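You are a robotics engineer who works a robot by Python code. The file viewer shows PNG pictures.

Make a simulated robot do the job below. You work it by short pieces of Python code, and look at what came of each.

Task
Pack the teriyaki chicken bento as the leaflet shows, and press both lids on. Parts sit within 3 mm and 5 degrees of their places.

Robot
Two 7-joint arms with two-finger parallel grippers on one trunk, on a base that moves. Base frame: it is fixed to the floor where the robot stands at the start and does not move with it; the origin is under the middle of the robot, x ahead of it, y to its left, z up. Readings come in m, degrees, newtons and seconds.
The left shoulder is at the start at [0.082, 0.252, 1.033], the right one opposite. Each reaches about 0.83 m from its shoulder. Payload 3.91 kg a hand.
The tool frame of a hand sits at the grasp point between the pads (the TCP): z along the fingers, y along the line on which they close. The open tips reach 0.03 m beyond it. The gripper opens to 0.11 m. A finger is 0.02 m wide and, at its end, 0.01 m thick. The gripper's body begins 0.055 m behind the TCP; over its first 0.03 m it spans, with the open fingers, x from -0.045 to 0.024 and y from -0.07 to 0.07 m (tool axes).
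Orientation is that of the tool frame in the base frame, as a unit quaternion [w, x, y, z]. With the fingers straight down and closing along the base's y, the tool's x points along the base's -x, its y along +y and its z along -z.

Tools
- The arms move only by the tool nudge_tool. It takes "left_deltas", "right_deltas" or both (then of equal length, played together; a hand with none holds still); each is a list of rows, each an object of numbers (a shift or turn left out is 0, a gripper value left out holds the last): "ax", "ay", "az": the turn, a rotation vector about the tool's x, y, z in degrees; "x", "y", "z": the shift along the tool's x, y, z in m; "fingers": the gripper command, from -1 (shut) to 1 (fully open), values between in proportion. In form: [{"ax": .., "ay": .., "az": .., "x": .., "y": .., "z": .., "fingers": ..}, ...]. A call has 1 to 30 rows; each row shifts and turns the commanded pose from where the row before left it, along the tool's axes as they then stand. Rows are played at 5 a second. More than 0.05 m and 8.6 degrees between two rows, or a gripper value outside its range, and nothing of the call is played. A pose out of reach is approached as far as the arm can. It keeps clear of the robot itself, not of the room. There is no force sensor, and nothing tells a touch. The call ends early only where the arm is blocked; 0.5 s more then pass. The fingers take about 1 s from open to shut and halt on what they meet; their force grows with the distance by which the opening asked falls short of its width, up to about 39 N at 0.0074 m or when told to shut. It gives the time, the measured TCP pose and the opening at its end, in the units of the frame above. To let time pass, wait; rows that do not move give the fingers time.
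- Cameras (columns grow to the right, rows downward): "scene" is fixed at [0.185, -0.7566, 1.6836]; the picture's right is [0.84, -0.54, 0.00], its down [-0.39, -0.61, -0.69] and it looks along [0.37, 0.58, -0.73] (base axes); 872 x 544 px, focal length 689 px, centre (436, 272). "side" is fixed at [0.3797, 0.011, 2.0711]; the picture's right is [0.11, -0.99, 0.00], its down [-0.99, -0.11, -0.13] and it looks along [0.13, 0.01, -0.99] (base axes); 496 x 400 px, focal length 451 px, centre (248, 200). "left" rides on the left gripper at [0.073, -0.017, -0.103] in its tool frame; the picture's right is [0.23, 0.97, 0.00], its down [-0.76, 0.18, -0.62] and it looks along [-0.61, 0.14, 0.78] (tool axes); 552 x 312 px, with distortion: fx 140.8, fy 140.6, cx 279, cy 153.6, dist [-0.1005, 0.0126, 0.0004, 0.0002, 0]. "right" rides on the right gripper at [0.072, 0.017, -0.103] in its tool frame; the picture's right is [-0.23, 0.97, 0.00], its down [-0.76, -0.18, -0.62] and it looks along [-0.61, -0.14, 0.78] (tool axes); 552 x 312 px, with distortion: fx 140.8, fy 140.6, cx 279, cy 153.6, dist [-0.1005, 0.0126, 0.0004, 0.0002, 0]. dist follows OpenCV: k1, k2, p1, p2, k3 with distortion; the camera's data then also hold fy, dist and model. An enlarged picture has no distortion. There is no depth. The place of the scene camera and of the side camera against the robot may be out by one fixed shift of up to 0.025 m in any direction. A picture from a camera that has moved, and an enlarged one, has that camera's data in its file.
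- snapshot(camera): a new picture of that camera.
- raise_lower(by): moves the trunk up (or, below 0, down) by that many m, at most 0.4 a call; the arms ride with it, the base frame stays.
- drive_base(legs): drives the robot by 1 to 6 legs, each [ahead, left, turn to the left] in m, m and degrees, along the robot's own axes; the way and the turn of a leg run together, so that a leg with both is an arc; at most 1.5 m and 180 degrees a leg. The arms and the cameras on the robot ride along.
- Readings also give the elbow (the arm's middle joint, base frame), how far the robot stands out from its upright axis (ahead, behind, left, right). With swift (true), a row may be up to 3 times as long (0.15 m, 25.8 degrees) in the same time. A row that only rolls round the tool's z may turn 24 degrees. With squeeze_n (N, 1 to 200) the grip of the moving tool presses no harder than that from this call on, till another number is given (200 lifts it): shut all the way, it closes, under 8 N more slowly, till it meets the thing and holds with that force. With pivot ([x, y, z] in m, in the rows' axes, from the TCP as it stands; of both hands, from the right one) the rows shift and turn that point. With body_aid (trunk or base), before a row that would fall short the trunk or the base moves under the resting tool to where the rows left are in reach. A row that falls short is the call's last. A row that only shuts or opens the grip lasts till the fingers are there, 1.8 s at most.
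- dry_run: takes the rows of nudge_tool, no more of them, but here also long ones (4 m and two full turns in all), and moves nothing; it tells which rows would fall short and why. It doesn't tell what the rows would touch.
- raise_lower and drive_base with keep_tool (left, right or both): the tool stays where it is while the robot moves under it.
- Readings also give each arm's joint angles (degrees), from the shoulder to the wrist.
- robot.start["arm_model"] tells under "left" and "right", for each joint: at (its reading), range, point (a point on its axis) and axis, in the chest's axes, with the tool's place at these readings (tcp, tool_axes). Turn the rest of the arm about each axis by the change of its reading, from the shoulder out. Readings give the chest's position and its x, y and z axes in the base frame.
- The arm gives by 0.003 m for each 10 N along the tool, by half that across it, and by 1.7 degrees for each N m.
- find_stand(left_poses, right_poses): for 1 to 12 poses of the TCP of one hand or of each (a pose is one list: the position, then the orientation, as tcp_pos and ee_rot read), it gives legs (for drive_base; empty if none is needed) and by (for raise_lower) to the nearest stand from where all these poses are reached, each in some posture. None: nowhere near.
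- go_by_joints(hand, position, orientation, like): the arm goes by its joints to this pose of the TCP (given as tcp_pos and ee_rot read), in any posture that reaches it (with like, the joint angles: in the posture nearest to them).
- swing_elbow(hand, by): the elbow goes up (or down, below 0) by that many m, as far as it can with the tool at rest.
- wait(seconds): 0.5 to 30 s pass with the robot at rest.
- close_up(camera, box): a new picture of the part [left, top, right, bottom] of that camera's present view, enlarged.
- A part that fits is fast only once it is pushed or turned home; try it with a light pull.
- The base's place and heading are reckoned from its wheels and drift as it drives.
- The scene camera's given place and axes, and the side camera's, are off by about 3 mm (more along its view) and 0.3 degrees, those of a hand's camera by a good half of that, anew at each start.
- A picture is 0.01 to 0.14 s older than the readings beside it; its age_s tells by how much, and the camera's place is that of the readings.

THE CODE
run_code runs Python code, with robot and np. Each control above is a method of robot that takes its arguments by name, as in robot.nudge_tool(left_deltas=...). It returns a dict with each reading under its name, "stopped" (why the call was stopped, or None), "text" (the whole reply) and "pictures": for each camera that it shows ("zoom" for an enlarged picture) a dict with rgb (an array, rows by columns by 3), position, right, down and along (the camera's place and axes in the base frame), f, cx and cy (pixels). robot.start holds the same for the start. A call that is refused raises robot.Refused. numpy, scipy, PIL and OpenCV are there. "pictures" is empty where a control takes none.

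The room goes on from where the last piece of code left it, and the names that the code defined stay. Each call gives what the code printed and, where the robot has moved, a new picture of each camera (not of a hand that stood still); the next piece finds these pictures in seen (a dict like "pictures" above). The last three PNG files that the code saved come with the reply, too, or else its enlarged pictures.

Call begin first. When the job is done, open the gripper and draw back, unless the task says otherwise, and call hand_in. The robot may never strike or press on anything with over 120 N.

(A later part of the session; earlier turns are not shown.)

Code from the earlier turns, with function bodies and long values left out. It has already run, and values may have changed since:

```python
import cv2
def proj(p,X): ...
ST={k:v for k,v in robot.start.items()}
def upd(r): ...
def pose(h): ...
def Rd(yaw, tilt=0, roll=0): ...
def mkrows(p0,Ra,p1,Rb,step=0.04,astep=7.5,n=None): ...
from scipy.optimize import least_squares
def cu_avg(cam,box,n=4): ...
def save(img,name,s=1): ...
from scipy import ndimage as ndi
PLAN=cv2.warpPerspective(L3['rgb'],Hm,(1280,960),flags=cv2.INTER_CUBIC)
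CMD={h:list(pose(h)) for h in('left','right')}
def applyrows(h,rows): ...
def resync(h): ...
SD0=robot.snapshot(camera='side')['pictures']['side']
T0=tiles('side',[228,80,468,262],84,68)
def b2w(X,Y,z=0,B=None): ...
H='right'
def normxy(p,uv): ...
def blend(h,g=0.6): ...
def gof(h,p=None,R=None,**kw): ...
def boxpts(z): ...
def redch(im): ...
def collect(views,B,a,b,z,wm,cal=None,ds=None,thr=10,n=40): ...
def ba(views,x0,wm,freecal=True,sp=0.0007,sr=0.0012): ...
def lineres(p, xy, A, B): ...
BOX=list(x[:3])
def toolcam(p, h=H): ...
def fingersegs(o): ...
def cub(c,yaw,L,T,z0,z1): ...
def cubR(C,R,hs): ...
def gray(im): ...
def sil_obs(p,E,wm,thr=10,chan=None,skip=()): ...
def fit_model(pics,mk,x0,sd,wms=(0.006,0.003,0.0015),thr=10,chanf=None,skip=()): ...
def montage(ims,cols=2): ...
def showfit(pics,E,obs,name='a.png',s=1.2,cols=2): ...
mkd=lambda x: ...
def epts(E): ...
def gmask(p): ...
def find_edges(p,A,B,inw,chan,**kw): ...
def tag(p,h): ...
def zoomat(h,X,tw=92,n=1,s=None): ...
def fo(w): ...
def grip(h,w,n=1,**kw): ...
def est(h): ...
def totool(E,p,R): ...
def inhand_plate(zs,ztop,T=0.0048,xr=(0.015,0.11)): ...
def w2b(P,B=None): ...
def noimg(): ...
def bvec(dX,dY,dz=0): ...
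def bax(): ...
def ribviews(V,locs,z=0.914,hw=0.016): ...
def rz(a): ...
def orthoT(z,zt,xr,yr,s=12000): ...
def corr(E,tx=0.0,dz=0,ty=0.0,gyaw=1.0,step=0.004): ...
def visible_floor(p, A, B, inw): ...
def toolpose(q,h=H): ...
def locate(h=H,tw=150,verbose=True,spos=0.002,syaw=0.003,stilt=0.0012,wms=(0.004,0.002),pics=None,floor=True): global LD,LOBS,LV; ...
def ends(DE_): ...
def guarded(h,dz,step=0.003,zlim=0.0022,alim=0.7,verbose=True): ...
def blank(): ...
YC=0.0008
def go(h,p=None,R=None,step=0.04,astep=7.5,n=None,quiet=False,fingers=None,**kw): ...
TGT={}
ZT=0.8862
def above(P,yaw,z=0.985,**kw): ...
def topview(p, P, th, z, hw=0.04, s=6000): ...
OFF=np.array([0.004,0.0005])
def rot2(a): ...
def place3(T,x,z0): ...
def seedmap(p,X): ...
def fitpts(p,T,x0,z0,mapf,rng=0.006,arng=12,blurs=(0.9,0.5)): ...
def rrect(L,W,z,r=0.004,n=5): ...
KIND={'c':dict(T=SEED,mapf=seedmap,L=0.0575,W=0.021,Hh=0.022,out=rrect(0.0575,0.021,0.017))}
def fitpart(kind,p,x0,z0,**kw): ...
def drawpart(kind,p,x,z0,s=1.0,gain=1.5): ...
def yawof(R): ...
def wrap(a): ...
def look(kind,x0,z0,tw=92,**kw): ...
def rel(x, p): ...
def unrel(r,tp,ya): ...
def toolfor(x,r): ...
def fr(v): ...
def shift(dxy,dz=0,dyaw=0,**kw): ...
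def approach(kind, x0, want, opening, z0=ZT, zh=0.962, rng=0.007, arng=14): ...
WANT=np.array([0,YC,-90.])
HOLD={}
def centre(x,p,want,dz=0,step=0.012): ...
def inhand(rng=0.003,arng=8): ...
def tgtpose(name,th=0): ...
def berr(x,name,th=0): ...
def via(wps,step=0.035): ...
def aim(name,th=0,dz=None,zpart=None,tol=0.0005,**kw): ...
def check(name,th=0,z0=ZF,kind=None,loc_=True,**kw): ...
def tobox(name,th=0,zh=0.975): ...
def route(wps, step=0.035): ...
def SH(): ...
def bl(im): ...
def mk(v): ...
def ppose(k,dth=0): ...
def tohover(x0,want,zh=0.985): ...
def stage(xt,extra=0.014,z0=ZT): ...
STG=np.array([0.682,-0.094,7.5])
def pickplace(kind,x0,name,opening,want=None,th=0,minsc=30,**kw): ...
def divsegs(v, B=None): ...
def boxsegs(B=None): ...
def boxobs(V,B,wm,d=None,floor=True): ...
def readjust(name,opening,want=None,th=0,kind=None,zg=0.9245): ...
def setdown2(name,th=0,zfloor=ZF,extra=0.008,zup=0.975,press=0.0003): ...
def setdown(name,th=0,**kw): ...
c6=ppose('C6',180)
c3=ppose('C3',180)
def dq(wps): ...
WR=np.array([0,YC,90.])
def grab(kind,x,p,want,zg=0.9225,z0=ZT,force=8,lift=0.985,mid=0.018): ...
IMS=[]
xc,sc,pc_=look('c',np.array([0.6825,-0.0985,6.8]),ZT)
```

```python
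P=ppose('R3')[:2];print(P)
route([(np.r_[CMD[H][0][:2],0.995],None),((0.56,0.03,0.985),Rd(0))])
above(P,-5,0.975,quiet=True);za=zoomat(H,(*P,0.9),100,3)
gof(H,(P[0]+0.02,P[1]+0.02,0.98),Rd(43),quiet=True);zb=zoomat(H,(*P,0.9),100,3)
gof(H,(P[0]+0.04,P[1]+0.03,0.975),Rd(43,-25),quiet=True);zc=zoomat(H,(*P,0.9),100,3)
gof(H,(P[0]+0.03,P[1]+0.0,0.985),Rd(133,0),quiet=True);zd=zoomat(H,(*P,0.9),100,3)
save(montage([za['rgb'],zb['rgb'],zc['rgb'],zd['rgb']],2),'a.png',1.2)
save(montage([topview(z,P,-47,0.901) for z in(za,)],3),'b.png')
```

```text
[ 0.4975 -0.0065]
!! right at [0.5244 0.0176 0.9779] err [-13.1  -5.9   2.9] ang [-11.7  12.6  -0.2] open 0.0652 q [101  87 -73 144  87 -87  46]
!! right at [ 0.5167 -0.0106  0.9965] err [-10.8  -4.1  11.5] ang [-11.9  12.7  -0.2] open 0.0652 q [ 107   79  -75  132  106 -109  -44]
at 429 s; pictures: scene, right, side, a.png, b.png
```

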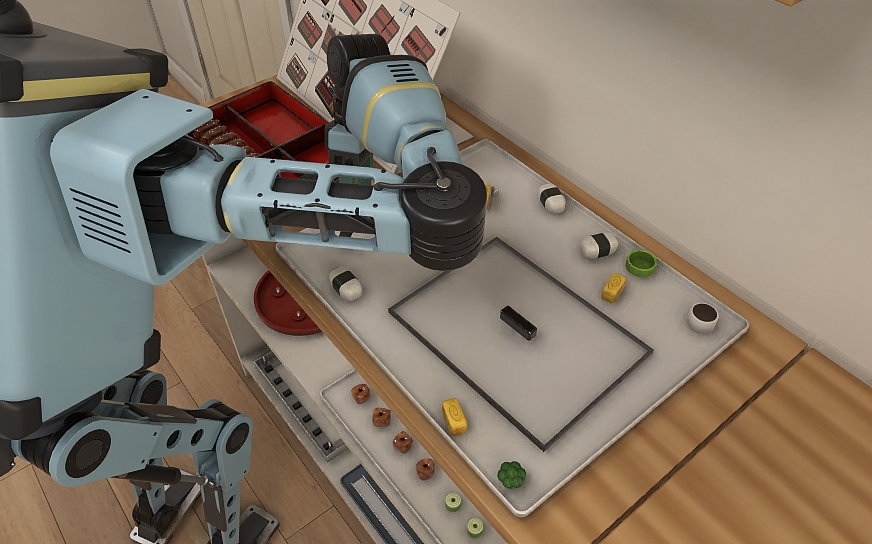

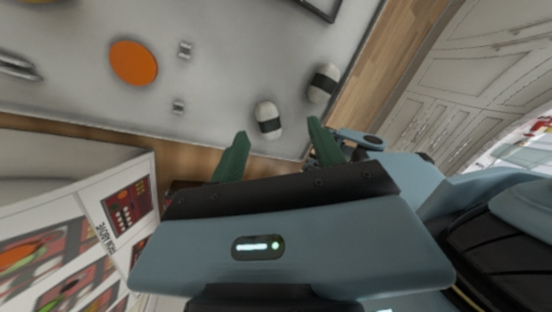

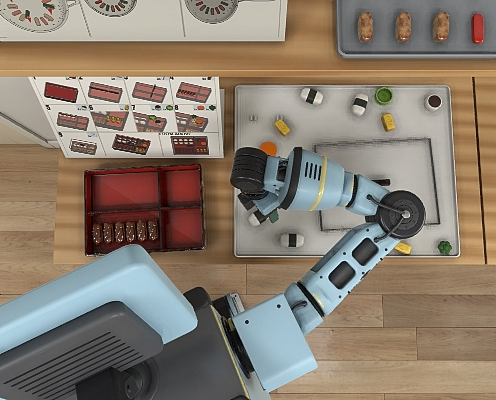

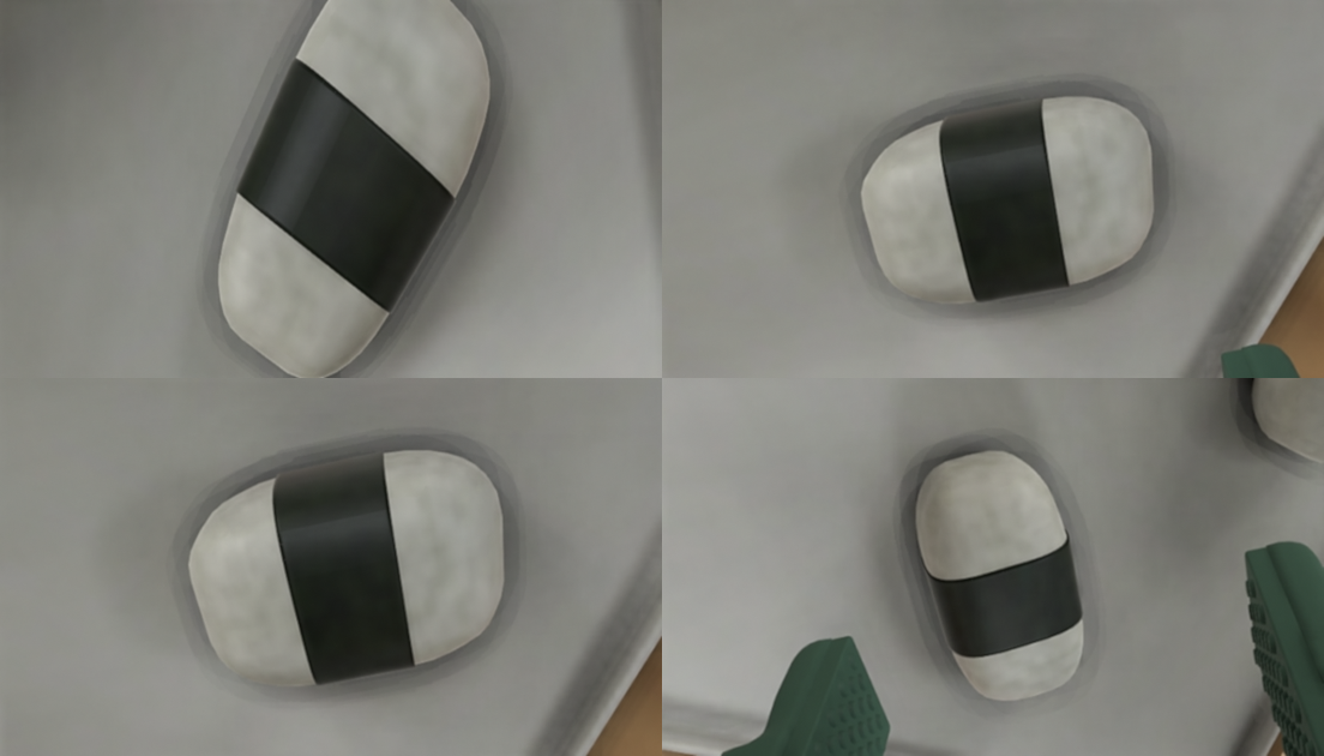

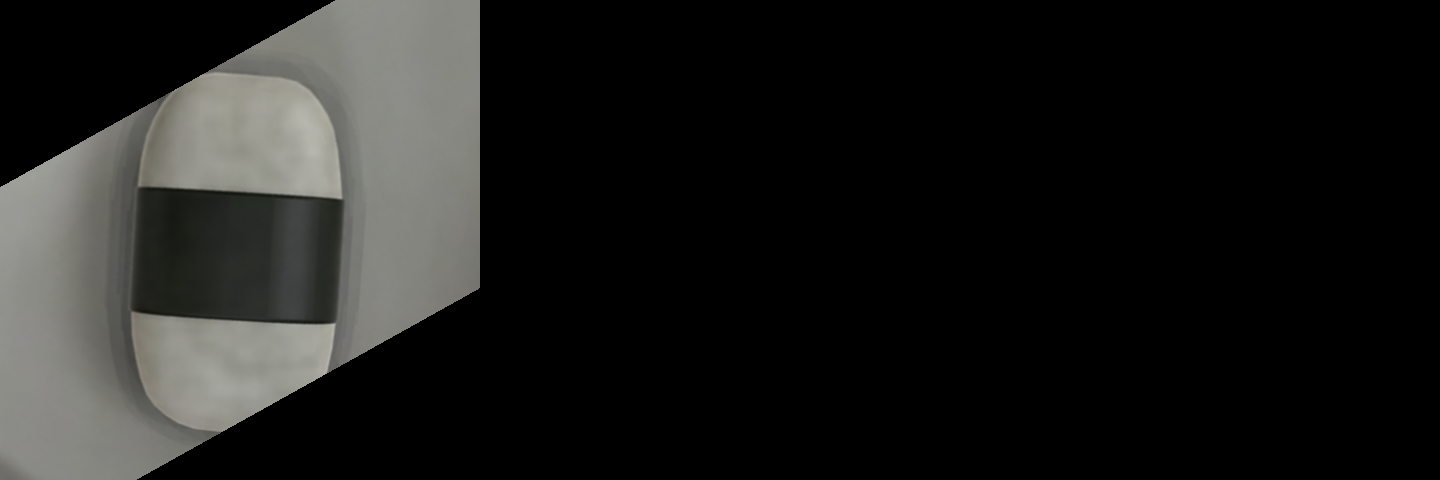

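```python
resync(H)
def go(h,p=None,R=None,step=0.04,astep=7.5,n=None,quiet=False,fingers=None,**kw):
    R=CMD[h][1] if R is None else R
    p=CMD[h][0] if p is None else np.array(p,float)
    rows=mkrows(CMD[h][0],CMD[h][1],p,R,step,astep,n)
    if fingers is not None: rows[0]['fingers']=fingers
    short=False
    for i in range(0,len(rows),30):
        r=upd(robot.nudge_tool(**{h+'_deltas':rows[i:i+30]},**kw))
        short=bool(r.get('stopped')) or 'short' in r['text']
        if short: print('SHORT:',[l for l in r['text'].split('\n') if 'short' in l or 'stop' in l]);break
    applyrows(h,rows);pp,RR=pose(h)
    e=(pp-CMD[h][0])*1000;a=np.degrees((RR*CMD[h][1].inv()).as_rotvec())
    bad=short or np.abs(e).max()>6 or np.abs(a).max()>1.5
    if not quiet or bad: print('!!' if bad else '',h,'at',pp,'err',np.round(e,1),'ang',np.round(a,1),'open',ST[h+'_opening'],'q',np.round(ST[h+'_joint angles']).astype(int))
    if short: resync(h)
    return not bad
gof(H,(0.56,0.0,0.995),Rd(110))
def curve_obs(p,Pw,Pn,Pin,chan,wm,thr,sig=1.0):
    # Pw points, Pn a step along the curve, Pin a step to the side on which chan is high
    c=proj(p,Pw);t=proj(p,Pn)-c;t/=np.linalg.norm(t,axis=1)[:,None]+1e-12;nn=np.c_[t[:,1],-t[:,0]]
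    nn*=np.sign(((proj(p,Pin)-c)*nn).sum(1))[:,None]
    sc=p['f']/((Pw.mean(0)-p['position'])@p['along']);wp=max(3,wm*sc);s=np.arange(-wp,wp,0.25);h,w=chan.shape
    Q=c[:,None]+s[None,:,None]*nn[:,None];v=0
    for k in(-1.5,0,1.5): v=v+ndi.map_coordinates(chan,[Q[...,1]+k*t[:,1:2],Q[...,0]+k*t[:,0:1]],order=1,mode='nearest')/3
    d=ndi.gaussian_filter1d(v,sig*4,axis=1,order=1,mode='nearest')*4*sig*2.5;i=d.argmax(1);e=c+s[i][:,None]*nn
    ok=(d.max(1)>thr)&(i>1)&(i<len(s)-2)&(e[:,0]>2)&(e[:,0]<w-3)&(e[:,1]>2)&(e[:,1]<h-3)
    m=gmask(p)
    if m is not None: ok&=~m[np.clip(e[:,1].round().astype(int),0,h-1),np.clip(e[:,0].round().astype(int),0,w-1)]
    return ok,e,nn,sc
def se(t,a,c,n): return a*np.sign(np.cos(t))*np.abs(np.cos(t))**(2/n),c*np.sign(np.sin(t))*np.abs(np.sin(t))**(2/n)
RS=np.array([0.0175,0.015,0.010,3.0,0.015])  # half width, half height, half band, exponent, centre height
def ringpts(t,u,S):
    v,z=se(t,S[0],S[1],S[3]);return np.c_[np.broadcast_to(u,t.shape),v,z+S[4]]
def rice_params(p,x,z0,S):
    cam=np.r_[rot2(-x[2])@(p['position'][:2]-x[:2]),p['position'][2]-z0]
    t=np.linspace(0,2*np.pi,1440,endpoint=False);Q=ringpts(t,0.,S);ang=np.arctan2(Q[:,1]-cam[1],cam[2]-Q[:,2])
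    t1,t2=t[ang.argmax()],t[ang.argmin()];t2=t1+(t2-t1)%(2*np.pi)
    tt=np.linspace(t1+0.03,t2-0.03,400);Q=ringpts(tt,0.,S);an=np.arctan2(Q[:,1]-cam[1],cam[2]-Q[:,2])
    ts=np.interp(np.linspace(an[0],an[-1],24)[2:-2][::-1],an[::-1],tt[::-1])
    us=np.linspace(-0.8,0.8,12)
    T=np.r_[ts,ts,[t1]*12,[t2]*12];Uu=np.r_[[1.]*len(ts),[-1.]*len(ts),us,us];ring=np.r_[[1]*2*len(ts),[0]*24]>0
    return T,Uu,ring
def rice_obs(p,x,z0,S,wm):
    T,Uu,ring=rice_params(p,x,z0,S);L=ringpts(T,Uu*S[2],S)
    Ln=np.where(ring[:,None],ringpts(T+0.01,Uu*S[2],S),L+[0.0005,0,0]);Li=np.where(ring[:,None],L*[0.8,1,1],L+(np.array([0,0,S[4]])-L)*[0,.2,.2])
    ch=-p['rgb'][...,0].astype(np.float32)
    ok,e,nn,sc=curve_obs(p,place3(L,x,z0),place3(Ln,x,z0),place3(Li,x,z0),ch,wm,8)
    return T[ok],Uu[ok],e[ok],nn[ok],sc,ring[ok]
def rice_res(p,x,z0,S,o):
    T,Uu,e,nn,sc,ring=o;return ((proj(p,place3(ringpts(T,Uu*S[2],S),x,z0)).reshape(-1,2)-e)*nn).sum(1)/sc
def rice_fit(p,x0,z0,rng=0.006,arng=10):
    x=np.array(x0,float)
    for wm in(max(rng,0.003),0.003,0.0015):
        o=rice_obs(p,x,z0,RS,wm)
        x=least_squares(lambda v:np.r_[rice_res(p,v,z0,RS,o),(v-x0)*[.01,.01,1e-5]],x,loss='cauchy',f_scale=max(wm/6,0.0003),x_scale=[1e-3,1e-3,2]).x
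    r=np.abs(rice_res(p,x,z0,RS,o));return x,100*(r<0.0005).sum()/64
views=[za,zb,zc,zd];xr=np.r_[P,-50.];S_=RS.copy();dd=np.zeros((4,3))
def sh(p,d): q=dict(p);q['position']=p['position']+d;return q
for wm in(0.006,0.003,0.0015,0.001):
    obs=[rice_obs(sh(p,d),xr,ZT,S_,wm) for p,d in zip(views,dd)]
    def f(v):
        d=v[8:].reshape(4,3);return np.r_[np.concatenate([rice_res(sh(p,d[i]),v[:3],ZT,v[3:8],o) for i,(p,o) in enumerate(zip(views,obs))]),v[8:]*0.5,(v[7]-v[4])*1.0]
    v=least_squares(f,np.r_[xr,S_,dd.ravel()],loss='cauchy',f_scale=max(wm/4,0.0005),x_scale=np.r_[1e-3,1e-3,2,1e-3,1e-3,1e-3,.3,1e-3,[1e-3]*12]).x
    xr,S_,dd=v[:3],v[3:8],v[8:].reshape(4,3);print(xr,S_,np.median(np.abs(f(v)))*1000)
print(dd*1000);RS=S_.copy()
tt=np.linspace(-0.6,np.pi+0.6,40)
KIND['r']=dict(fit=rice_fit,L=0.060,W=0.035,Hh=0.030,out=np.vstack([ringpts(tt,RS[2],RS),ringpts(tt[::-1],-RS[2],RS),ringpts(tt[:1],RS[2],RS)]))
ims=[]
for p in views:
    xx,sc=rice_fit(p,np.r_[P,-47],ZT);print(fr(xx),sc);ims.append(drawpart('r',p,xx,ZT))
save(montage(ims),'a.png',0.8)
```

```text
right at [0.5612 0.0024 0.9962] err [1.2 2.4 1.2] ang [0.1 0.1 0.2] open 0.0652 q [106  84 -73 133  95 -96 -29]
[  0.4948  -0.0064 -50.2884] [0.0161 0.0186 0.0094 4.8067 0.0183] 0.10309100628925877
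[  0.493   -0.0064 -50.4083] [0.016  0.0197 0.0093 4.524  0.0195] 0.060857490055239105
[  0.4926  -0.0063 -50.3644] [0.016  0.0204 0.0093 4.2337 0.0203] 0.057716301385568866
[  0.4924  -0.0063 -50.3797] [0.016  0.0206 0.0092 4.0168 0.0205] 0.042532274793299976
[[ -3.9264  -1.521    0.9219]
 [ -0.1317  -0.24    -0.5125]
 [  0.6781   0.5877   1.9053]
 [-10.3293   3.7465  -3.555 ]]
(496.3,-4.8,-50.4) 100.0
(492.7,-6.0,-50.4) 98.4375
(491.0,-7.2,-50.4) 81.25
(501.0,-9.3,-49.9) 84.375
at 430 s; pictures: scene, right, side, a.png
```

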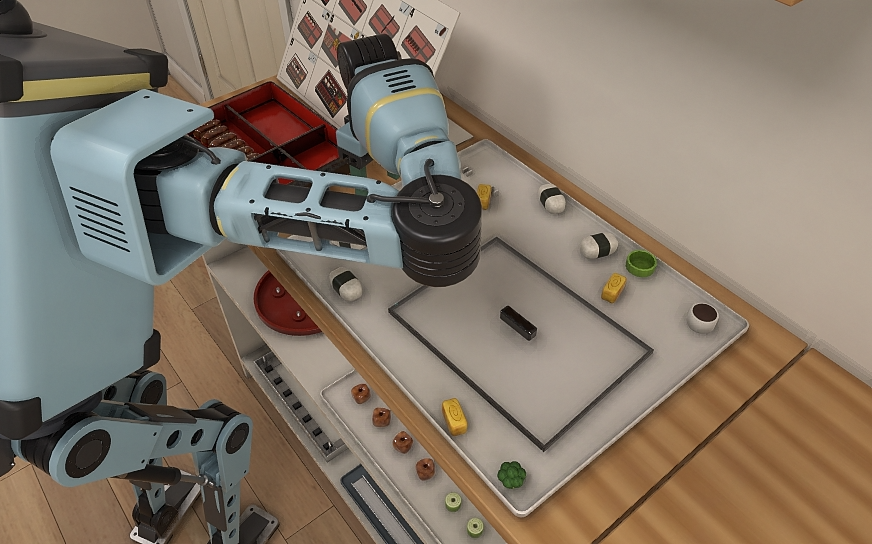

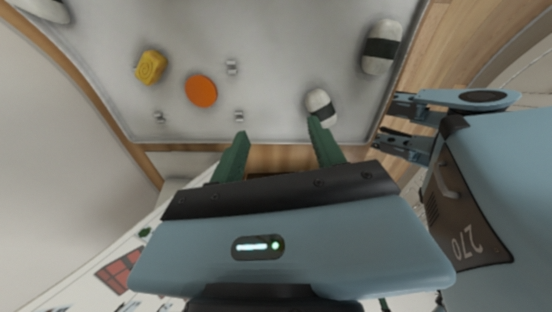

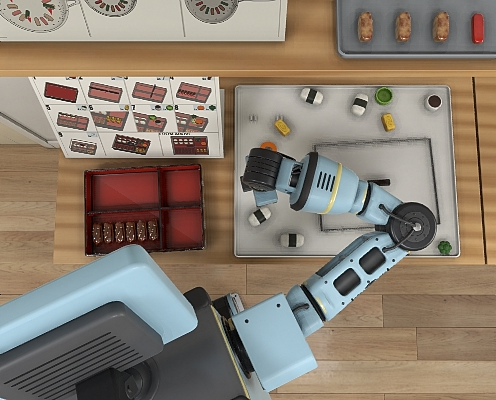

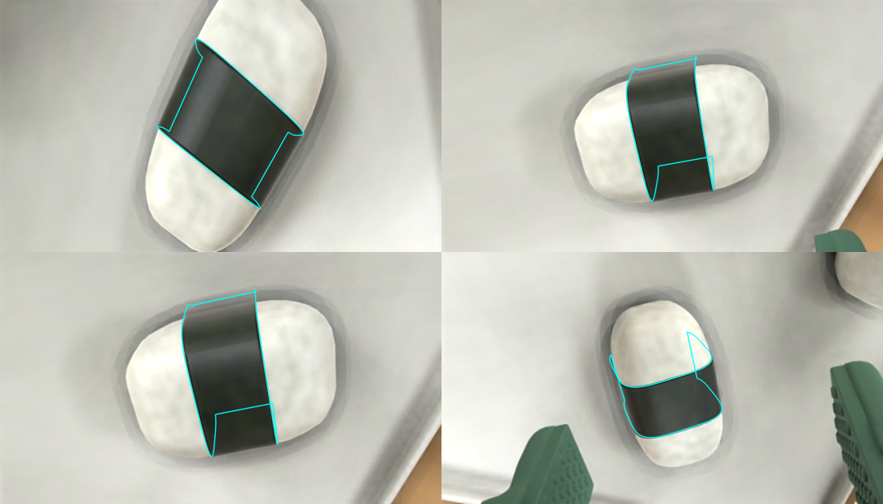

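```python
RS=np.array([0.0175,0.015,0.010,3.0,0.015,0.030,3.2])  # +half length, axial exponent
def surf(t,ph,S):
    r,u=se(ph,1.0,S[5],S[6]);v,z=se(t,S[0]-0.0003,S[1]-0.0003,S[3]);return np.c_[u,v*r,z*r+S[4]]
TG,PG=[a.ravel() for a in np.meshgrid(np.linspace(0,2*np.pi,120,endpoint=False),np.linspace(-np.pi/2+.01,np.pi/2-.01,90))]
def hull_samples(p,Pw,n):
    uv=proj(p,Pw);idx=cv2.convexHull(uv.astype(np.float32),returnPoints=False).ravel();Q=uv[idx]
    d=np.r_[0,np.cumsum(np.linalg.norm(np.diff(Q,axis=0),axis=1))];k=np.unique(np.searchsorted(d,np.linspace(0,d[-1],n,endpoint=False)))
    return idx[k],idx[(k+1)%len(idx)],idx[k-1]
def rice_obs(p,x,z0,S,wm):
    T,Uu,ring=rice_params(p,x,z0,S);T,Uu=T[ring],Uu[ring];L=ringpts(T,Uu*S[2],S)
    g=p['rgb'][...,1].astype(np.float32)
    ok,e,nn,sc=curve_obs(p,place3(L,x,z0),place3(ringpts(T+0.01,Uu*S[2],S),x,z0),place3(L*[0.8,1,1],x,z0),-g,wm,25)
    G=surf(TG,PG,S);Gw=place3(G,x,z0);i,j,k=hull_samples(p,Gw,70);m=np.abs(G[i,0])>0.0125;i,j,k=i[m],j[m],k[m]
    ok2,e2,nn2,sc=curve_obs(p,Gw[i],Gw[i]+(Gw[j]-Gw[k])*0.1,np.tile(np.r_[x[:2],z0+S[4]],(len(i),1)),g,wm,12)
    return T[ok],Uu[ok],np.r_[e[ok],e2[ok2]],np.r_[nn[ok],nn2[ok2]],sc,i[ok2]
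def rice_res(p,x,z0,S,o):
    T,Uu,e,nn,sc,i=o;return ((proj(p,place3(np.r_[ringpts(T,Uu*S[2],S),surf(TG[i],PG[i],S)],x,z0)).reshape(-1,2)-e)*nn).sum(1)/sc
def cau(r,c): return np.sign(r)*np.sqrt(np.log1p((r/c)**2))*c
def rice_fit(p,x0,z0,rng=0.006,arng=10):
    x=np.array(x0,float)
    for wm in(max(rng,0.003),0.003,0.0015):
        o=rice_obs(p,x,z0,RS,wm)
        x=least_squares(lambda v:np.r_[cau(rice_res(p,v,z0,RS,o),max(wm/6,0.0004)),(v-x0)*[.01,.01,1e-5]],x,x_scale=[1e-3,1e-3,2]).x
    r=np.abs(rice_res(p,x,z0,RS,o));return x,100*(r<0.0006).sum()/90
xr=np.r_[0.496,-0.0055,-50.3];S_=RS.copy();dd=np.zeros((4,3))
for wm in(0.004,0.003,0.0015,0.001):
    obs=[rice_obs(sh(p,d),xr,ZT,S_,wm) for p,d in zip(views,dd)]
    def f(v):
        d=v[10:].reshape(4,3);return np.r_[cau(np.concatenate([rice_res(sh(p,d[i]),v[:3],ZT,v[3:10],o) for i,(p,o) in enumerate(zip(views,obs))]),max(wm/4,0.0005)),v[10:]*1.5,(v[7]-v[4])*5.0]
    v=least_squares(f,np.r_[xr,S_,dd.ravel()],x_scale=np.r_[1e-3,1e-3,2,1e-3,1e-3,1e-3,.3,1e-3,1e-3,.3,[1e-3]*12]).x
    xr,S_,dd=v[:3],v[3:10],v[10:].reshape(4,3);print(xr,S_,np.median(np.abs(f(v)))*1000)
print(dd*1000);RS=S_.copy()
tt=np.linspace(0,np.pi,30)
KIND['r']=dict(fit=rice_fit,L=0.060,W=0.035,Hh=0.030,out=np.vstack([ringpts(tt,RS[2],RS),ringpts(tt[::-1],-RS[2],RS),ringpts(tt[:1],RS[2],RS)]),body=surf(TG,PG,RS))
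_dp=drawpart
def drawpart(kind,p,x,z0,s=1.0,gain=1.4):
    img=_dp(kind,p,x,z0,s,gain)
    if 'body' in KIND[kind]:
        hl=cv2.convexHull(proj(p,place3(KIND[kind]['body'],x,z0)).astype(np.float32))
        cv2.polylines(img,[np.round(hl*16*s).astype(np.int32)],True,(255,0,255),1,cv2.LINE_AA,4)
    return img
ims=[]
for p in views:
    xx,sc=rice_fit(p,np.r_[P,-47],ZT);print(fr(xx),sc);ims.append(drawpart('r',p,xx,ZT))
save(montage(ims),'a.png',0.8)
```

```text
[  0.4958  -0.0052 -49.8824] [0.0171 0.0148 0.0099 3.3954 0.0147 0.0295 3.2545] 0.12058586363655051
[  0.4958  -0.0052 -49.8561] [0.0172 0.0147 0.0099 3.3675 0.0146 0.0296 3.2541] 0.11505491691211102
[  0.4958  -0.0051 -49.8659] [0.0172 0.0144 0.0099 3.3822 0.0144 0.0296 3.2637] 0.11451499741099455
[  0.4958  -0.0051 -49.8941] [0.0172 0.0144 0.0099 3.4032 0.0144 0.0296 3.2622] 0.11910026622113774
[[-0.4415 -0.5981  0.1976]
 [-0.3017 -0.3651  0.067 ]
 [ 1.0309  0.3439  0.3792]
 [-0.2877  0.6193 -0.1511]]
(496.3,-4.5,-49.9) 75.55555555555556
(496.1,-4.7,-49.8) 93.33333333333333
(494.6,-5.6,-49.8) 90.0
(496.0,-5.8,-49.9) 91.11111111111111
at 430 s; pictures: a.png
```

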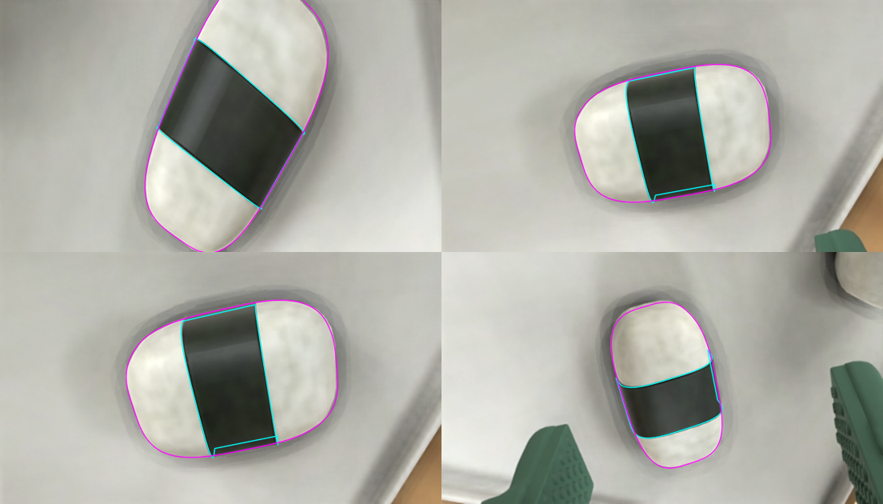

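```python
ANG=np.radians(np.arange(0,360,4.))
def radial(img,c,s,chan,sign):
    # outline radius against angle (0 = up, anticlockwise); s px per mm
    r0=1/((np.abs(np.cos(ANG))/29.6)**3.26+(np.abs(np.sin(ANG))/17.)**3.26)**(1/3.26);out=[]
    for a,r in zip(ANG,r0):
        rr=r+np.arange(-2.5,2.5,0.05);v=ndi.map_coordinates(chan,[c[1]-rr*np.cos(a)*s[1],c[0]-rr*np.sin(a)*s[0]],order=1)
        d=-ndi.gaussian_filter1d(v,5,order=1);out.append(rr[d.argmax()]-r)
    return np.array(out)
use=np.abs(np.cos(ANG))>0.62
def odd(r):
    o=(r-np.roll(r,45))/2;A=np.c_[np.cos(ANG),np.sin(ANG)][use];return o[use]-A@np.linalg.lstsq(A,o[use],rcond=None)[0]
pr=[radial(PLAN,(642.5+TGT[f'r{k}'][0]*3828,482.5-0.0541*3812),(3.828,3.812),PLAN[...,1].astype(float),1) for k in range(4)]
PO=np.mean([odd(r) for r in pr],0);print('plan odd rms',PO.std(),[np.corrcoef(odd(r),PO)[0,1].round(2) for r in pr])
def riceflip(p,x,z0=ZT):
    im=topview(p,x[:2],x[2],z0+0.0144,s=6000);r=radial(im,(240,240),(6,6),im[...,1].astype(float),1);o=odd(r)
    return np.corrcoef(o,PO)[0,1],o.std()
R1=ppose('R1');R2=ppose('R2')
IMS=[]
route([((0.62,-0.08,0.995),Rd(60)),((0.76,-0.11,0.995),Rd(-15))])
for k in['R1','R2','R3','R4']:
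    x0=ppose(k);c=proj(SD0,np.r_[x0[:2]-OFF,0.919]);z=cu_avg('side',[c[0]-20,c[1]-16,c[0]+20,c[1]+16],2)
    if k in('R3','R4'):
        z['position']=z['position']+[OFF[0],OFF[1],-0.018]
        xx,sc=rice_fit(z,x0,ZT);print(k,fr(xx),sc,riceflip(z,xx));IMS.append(drawpart('r',z,xx,ZT,gain=1))
for k in['R1','R2']:
    xx,sc,p=look('r',ppose(k),ZT);print(k,fr(xx),sc,riceflip(p,xx))
print('R3 near',[riceflip(p,rice_fit(p,xr,ZT)[0]) for p in views])
save(montage(IMS),'a.png',0.7)
```

```text
plan odd rms 0.19783805176249658 [np.float64(0.94), np.float64(0.94), np.float64(0.89), np.float64(0.97)]
R3 (497.4,-5.9,-49.9) 97.77777777777777 (np.float64(0.7476413193527881), np.float64(0.12500151818459385))
R4 (446.0,-94.5,-84.6) 97.77777777777777 (np.float64(-0.8898055168197041), np.float64(0.10299654467028252))
R1 (832.5,-107.2,74.7) 74.44444444444444 (np.float64(0.011912282778398712), np.float64(0.7932270972437816))
R2 (822.6,-235.6,-13.3) 2.2222222222222223 (np.float64(0.1871049178631745), np.float64(0.7353895287624054))
R3 near [(np.float64(-0.5234658988704727), np.float64(0.6942842139352744)), (np.float64(0.06691847913528183), np.float64(0.6298434598306712)), (np.float64(-0.024088288573605104), np.float64(0.5609610048391606)), (np.float64(-0.17058194016495432), np.float64(0.8705401506287777))]
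at 434 s; pictures: scene, right, side, a.png
```

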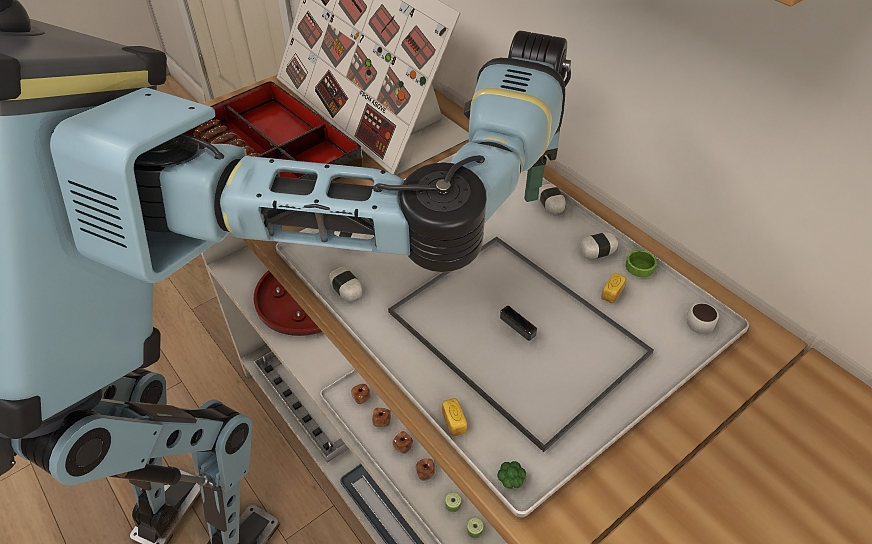

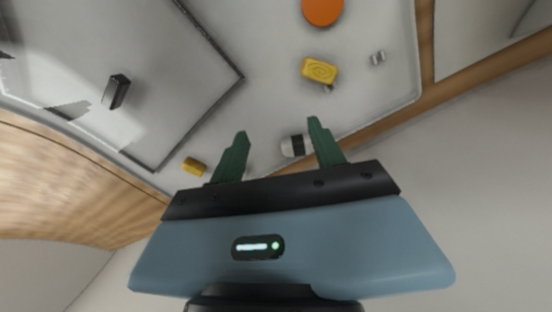

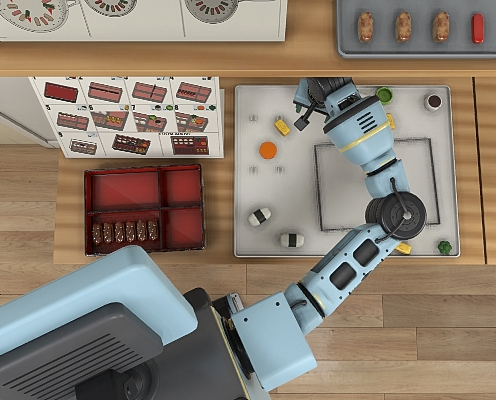

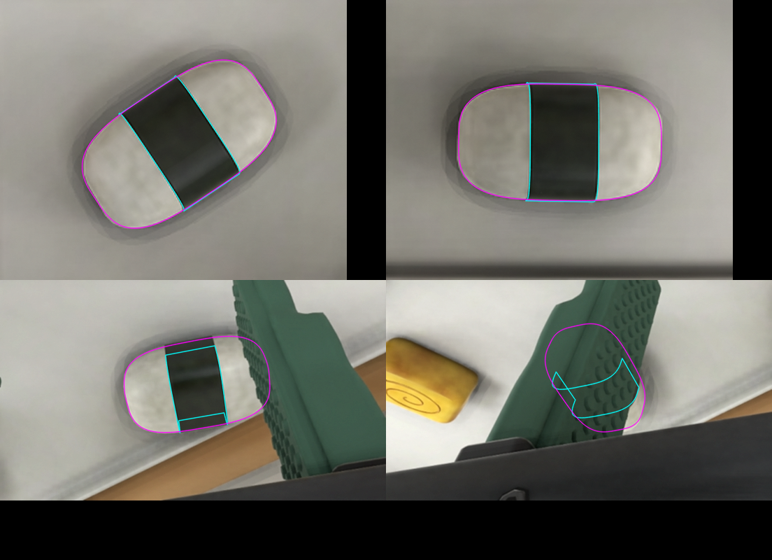

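```python
RP={'R3':np.array([0.496,-0.005,-49.9]),'R4':np.array([0.445,-0.094,95.4])}
for k in['R1','R2']:
    x0=ppose(k);best=None
    for t in T0:
        z=dict(t);z['position']=z['position']+[OFF[0],OFF[1],-0.018];c=proj(z,np.r_[x0[:2],0.9]);m=min(c[0],496-c[0],c[1],400-c[1])
        if best is None or m>best[0]: best=(m,z)
    xx,sc=rice_fit(best[1],x0,ZT);cf=riceflip(best[1],xx);print(k,best[0],fr(xx),sc,cf)
    RP[k]=xx if cf[0]>0 else xx+[0,0,180]
print(RP);blank()
```

```text
R1 33.08834343870848 (832.0,-108.8,75.0) 74.44444444444444 (np.float64(-0.011790895127082424), np.float64(0.5656619167420011))
R2 146.67084515465945 (823.3,-238.2,-13.1) 93.33333333333333 (np.float64(0.23787883313293617), np.float64(0.4827292682745541))
{'R3': array([  0.496,  -0.005, -49.9  ]), 'R4': array([ 0.445, -0.094, 95.4  ]), 'R1': array([  0.832 ,  -0.1088, 255.032 ]), 'R2': array([  0.8233,  -0.2382, -13.1357])}
at 434 s; pictures: none, as the robot has not moved
```

```python
def riceflip(p,x,z0=ZT):
    q=dict(p);img=np.zeros_like(p['rgb']);hl=cv2.convexHull(proj(p,place3(KIND['r']['body'],x,z0)).astype(np.float32))
    cv2.fillPoly(img,[np.round(hl*16).astype(np.int32)],(200,200,200),cv2.LINE_AA,4);q['rgb']=img
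    rs=[]
    for pp in(p,q):
        im=topview(pp,x[:2],x[2],z0+0.0144,s=6000);rs.append(radial(im,(240,240),(6,6),im[...,1].astype(float),1))
    o=odd(rs[0]-rs[1]);return round(np.corrcoef(o,PO)[0,1],2),round(o.std(),2)
route([((0.62,-0.05,0.995),Rd(20))])
for k in['R1','R2','R3','R4']:
    x0=RP[k];c=proj(SD0,np.r_[x0[:2]-OFF,0.919]);z=cu_avg('side',[c[0]-20,c[1]-16,c[0]+20,c[1]+16],2)
    z['position']=z['position']+[OFF[0],OFF[1],-0.018]
    xx,sc=rice_fit(z,x0,ZT);print(k,fr(xx),sc,riceflip(z,xx))
blank()
```

```text
R1 (831.8,-108.8,255.3) 100.0 (np.float64(0.31), np.float64(0.46))
R2 (823.3,-238.3,-13.2) 97.77777777777777 (np.float64(0.23), np.float64(0.24))
R3 (497.4,-5.9,-49.9) 97.77777777777777 (np.float64(0.76), np.float64(0.12))
R4 (445.9,-94.5,95.4) 97.77777777777777 (np.float64(0.86), np.float64(0.12))
at 436 s; pictures: scene, right, side
```

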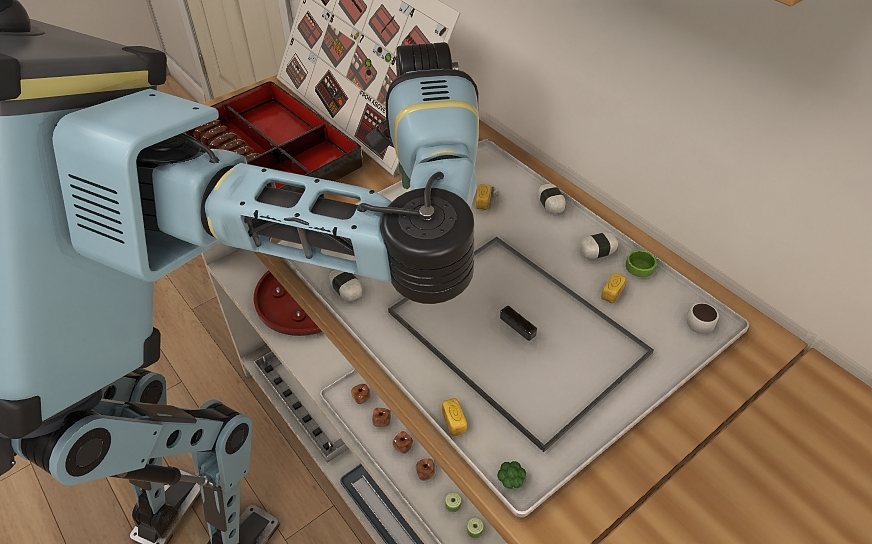

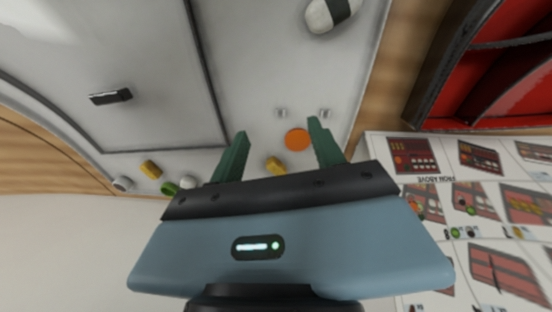

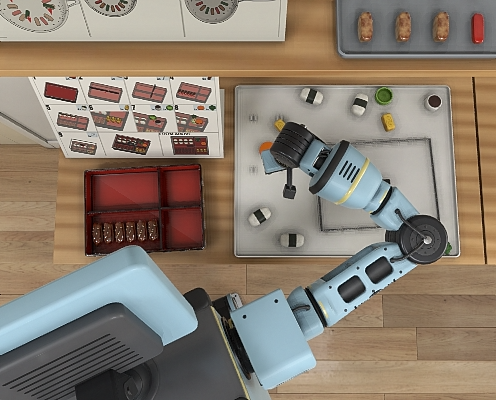

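```python
IMS=[];KIND['r']['L']=0.059
pickplace('r',RP['R1'],'r0',0.070,minsc=40)
if IMS: save(montage(IMS,4),'a.png',0.6)
```

```text
seen (833.1,-106.8,255.3) score 97.8 rel (-0.7,1.8,-89.8)
down (-0.2,0.2,-89.9) score 88.9 z 0.9214 cmd 0.9234
shut 0.0591 (0.3,0.8,-89.9) score 75.6
in hand (-0.3,0.7,-90.4) score 64.4 open 0.0591
in hand (0.0,0.7,-89.8) score 75.6 open 0.0591
aim (-0.9,0.7,0.4) bottom 0.9369 d [ 1.6  1.1 -0.5]
aim (0.8,0.7,0.4) bottom 0.9293 d [ 0.4  1.3 -0.4]
aim (1.1,1.2,0.3) bottom 0.8935 d [ 0.4  0.7 -0.1]
aim (-0.4,1.0,0.3) bottom 0.8941 d [0.8 1.2 0.1]
aim (-0.0,-0.7,0.2) bottom 0.8940 d [ 0.7  1.  -0.3]
aim (-0.1,-0.6,0.3) bottom 0.8938 d [ 0.6  1.  -0.3]
in hand (-0.0,0.7,-89.8) score 76.7 open 0.0591
aim (0.5,0.2,0.4) bottom 0.8883 d [ 0.7  2.  -0.1]
RESULT r0 (1.1,1.4,0.4) score 91.1
at 457 s; pictures: scene, right, side, a.png
```

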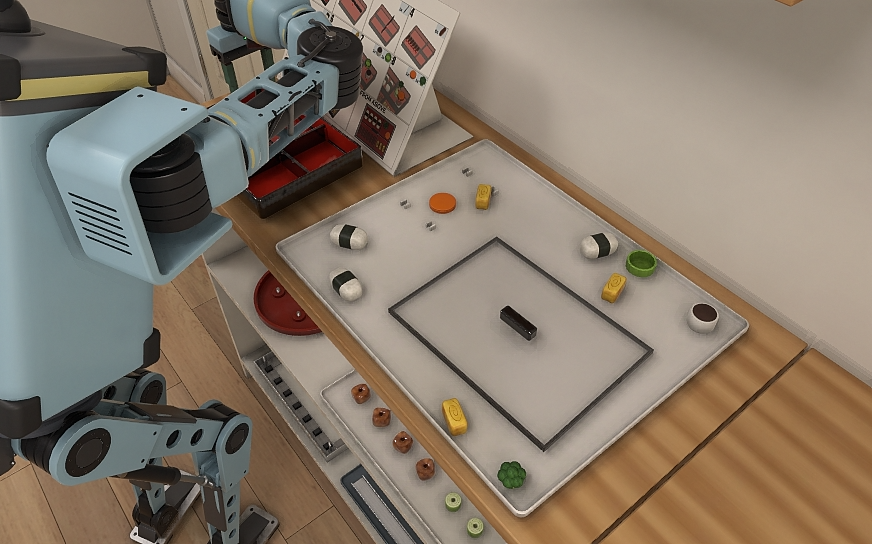

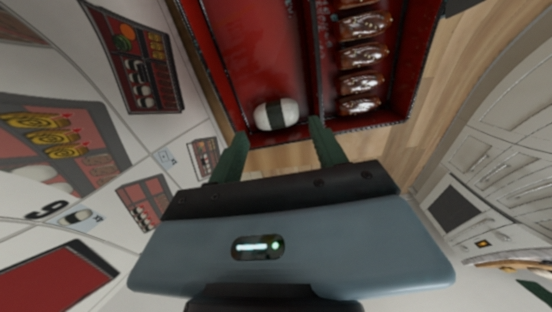

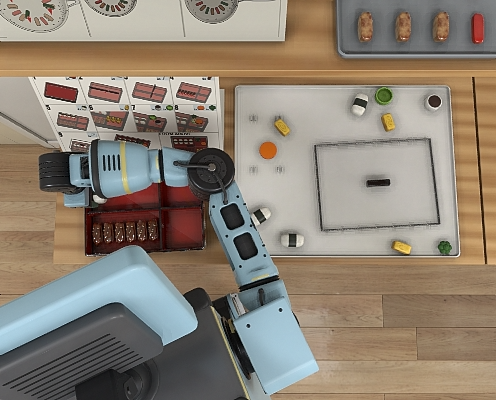

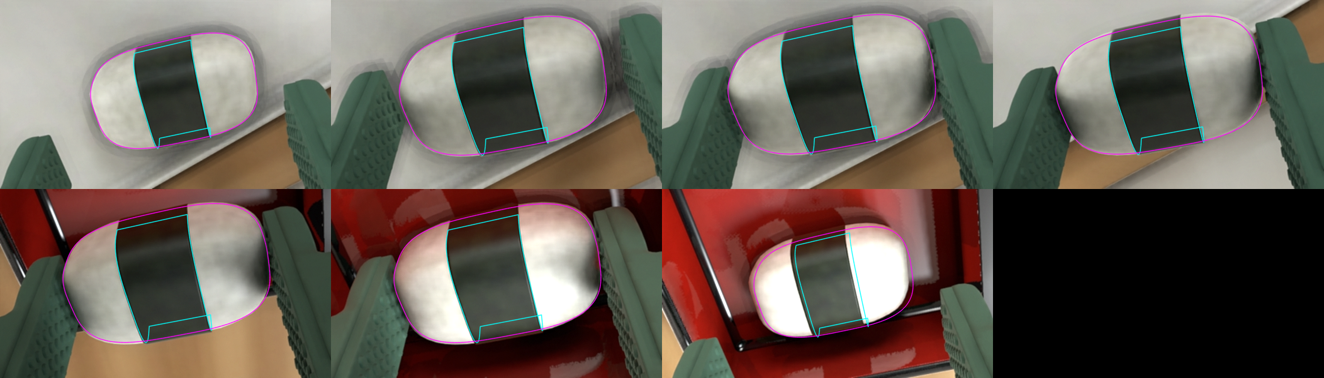

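```python
IMS=[]
if pickplace('r',RP['R2'],'r1',0.069,minsc=40):
    check('r0',loc_=False)
    gof(H,b2w(-0.05,0.03,1.03),Rd(BOX[2]+30),fingers=1.0,quiet=True);grip(H,0.11,2);locate()
    for k in('r0','r1'): check(k,loc_=False)
if IMS: save(montage(IMS[1:3]+IMS[-6:],4),'a.png',0.6)
```

```text
seen (823.5,-239.3,-13.4) score 97.8 rel (0.3,-0.8,-89.9)
down (1.6,0.9,-89.8) score 81.1 z 0.9224 cmd 0.9224
down (-0.4,0.4,-89.9) score 84.4 z 0.9232 cmd 0.9224
shut 0.0592 (-0.3,0.8,-89.8) score 75.6
in hand (-0.2,0.9,-89.8) score 67.8 open 0.0592
in hand (-0.3,0.9,-89.8) score 72.2 open 0.0592
aim (-0.7,-1.0,0.3) bottom 0.9379 d [0.1 0.3 0.1]
aim (-0.6,0.2,0.3) bottom 0.9297 d [ 1.   0.4 -0.4]
aim (-0.7,0.4,0.4) bottom 0.8912 d [ 1.2  0.2 -0.1]
aim (-0.4,0.3,0.3) bottom 0.8910 d [ 1.   0.2 -0.2]
in hand (-0.3,0.9,-89.8) score 75.6 open 0.0592
aim (-0.2,-0.1,0.4) bottom 0.8889 d [0.4 0.1 0. ]
RESULT r1 (-0.6,0.1,0.1) score 90.0
RESULT r0 (0.9,1.3,0.5) score 72.2
locate: d [ 0.4 -0.3 -0.6  0.6  2.1 -0. ] n [54, 69, 15, 65, 76, 69, 8, 23] med 0.12
RESULT r0 (1.0,0.8,0.9) score 93.3
RESULT r1 (-0.9,-0.3,0.5) score 93.3
at 486 s; pictures: scene, right, side, a.png
```

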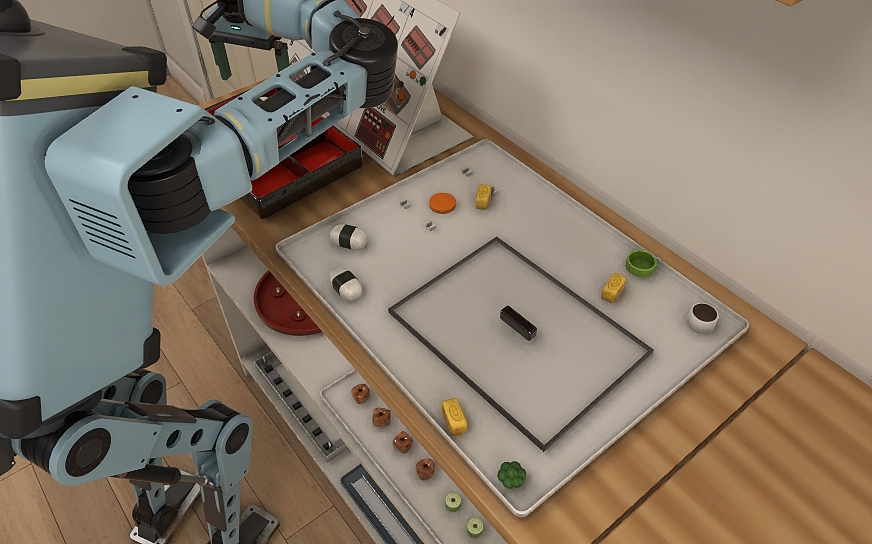

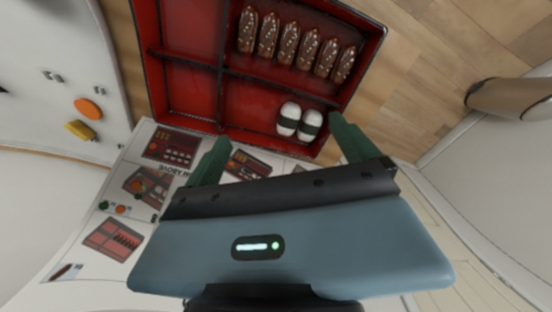

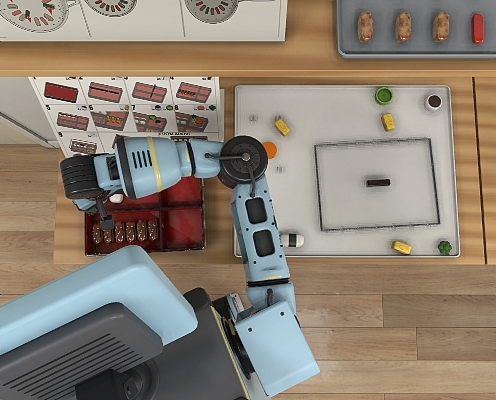

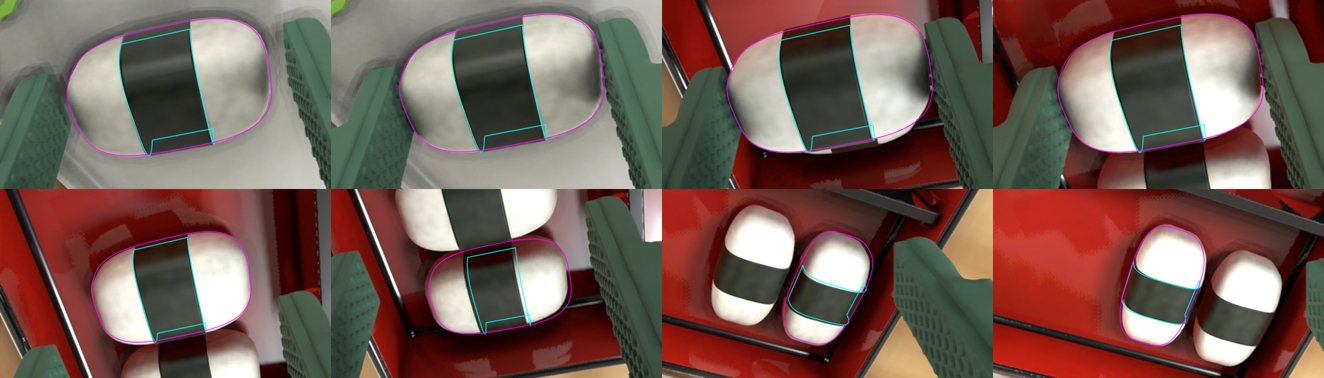

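```python
IMS=[]
readjust('r0',0.067)
route([(np.r_[CMD[H][0][:2],0.995],None),((0.54,0.04,0.995),Rd(60))])
r=upd(robot.raise_lower(by=0.095,keep_tool='right'));resync(H);resync('left');print(ST['right_tcp_pos'],ST['chest position'],ST['trunk travel left (down, up)'])
for k in('R3','R4'):
    xy,ya=toolfor(RP[k],WANT);print(k,ya);dq([((*xy,0.985),Rd((ya+60)/2)),((*xy,0.985),Rd(ya)),((*xy,0.92),Rd(ya))])
if IMS: save(montage(IMS[1:3]+IMS[-2:],4),'a.png',0.6)
```

```text
seen (513.3,412.9,10.4) score 90.0 rel (1.3,-0.3,-89.4)
down (0.2,-0.8,-90.0) score 70.0 z 0.9241 cmd 0.9241
down (-0.3,1.5,-90.0) score 72.2 z 0.9246 cmd 0.9241
shut 0.0588 (-0.3,0.5,-89.9) score 67.8
in hand (-0.2,0.6,-89.8) score 71.1 open 0.0588
aim (1.1,4.0,0.7) bottom 0.8996 d [ 0.7  1.6 -0.9]
aim (-0.0,1.0,0.0) bottom 0.8927 d [ 0.3  0.9 -0.5]
aim (0.3,-0.2,0.1) bottom 0.8925 d [ 0.9  1.4 -0.7]
in hand (-0.2,0.6,-89.8) score 72.2 open 0.0588
aim (0.3,-0.2,0.2) bottom 0.8875 d [ 0.6  1.5 -0.3]
RESULT r0 (0.7,-0.2,0.2) score 91.1
[0.5389, 0.0402, 0.9951] [0.0637, 0.1253, 1.2545] [-0.504, 0.01]
R3 40.1
every row is in reach
R4 185.4
right hand would fall short: row 3, 4, 5, 6, 7 (row 3: joint 4 at its end (1 is at the shoulder); short by 0.025 m and 10.0 degrees; another posture of the arm reaches the last pose; with body_aid the robot looks for a place from which the rows are in reach)
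at 506 s; pictures: scene, right, left, side, a.png
```

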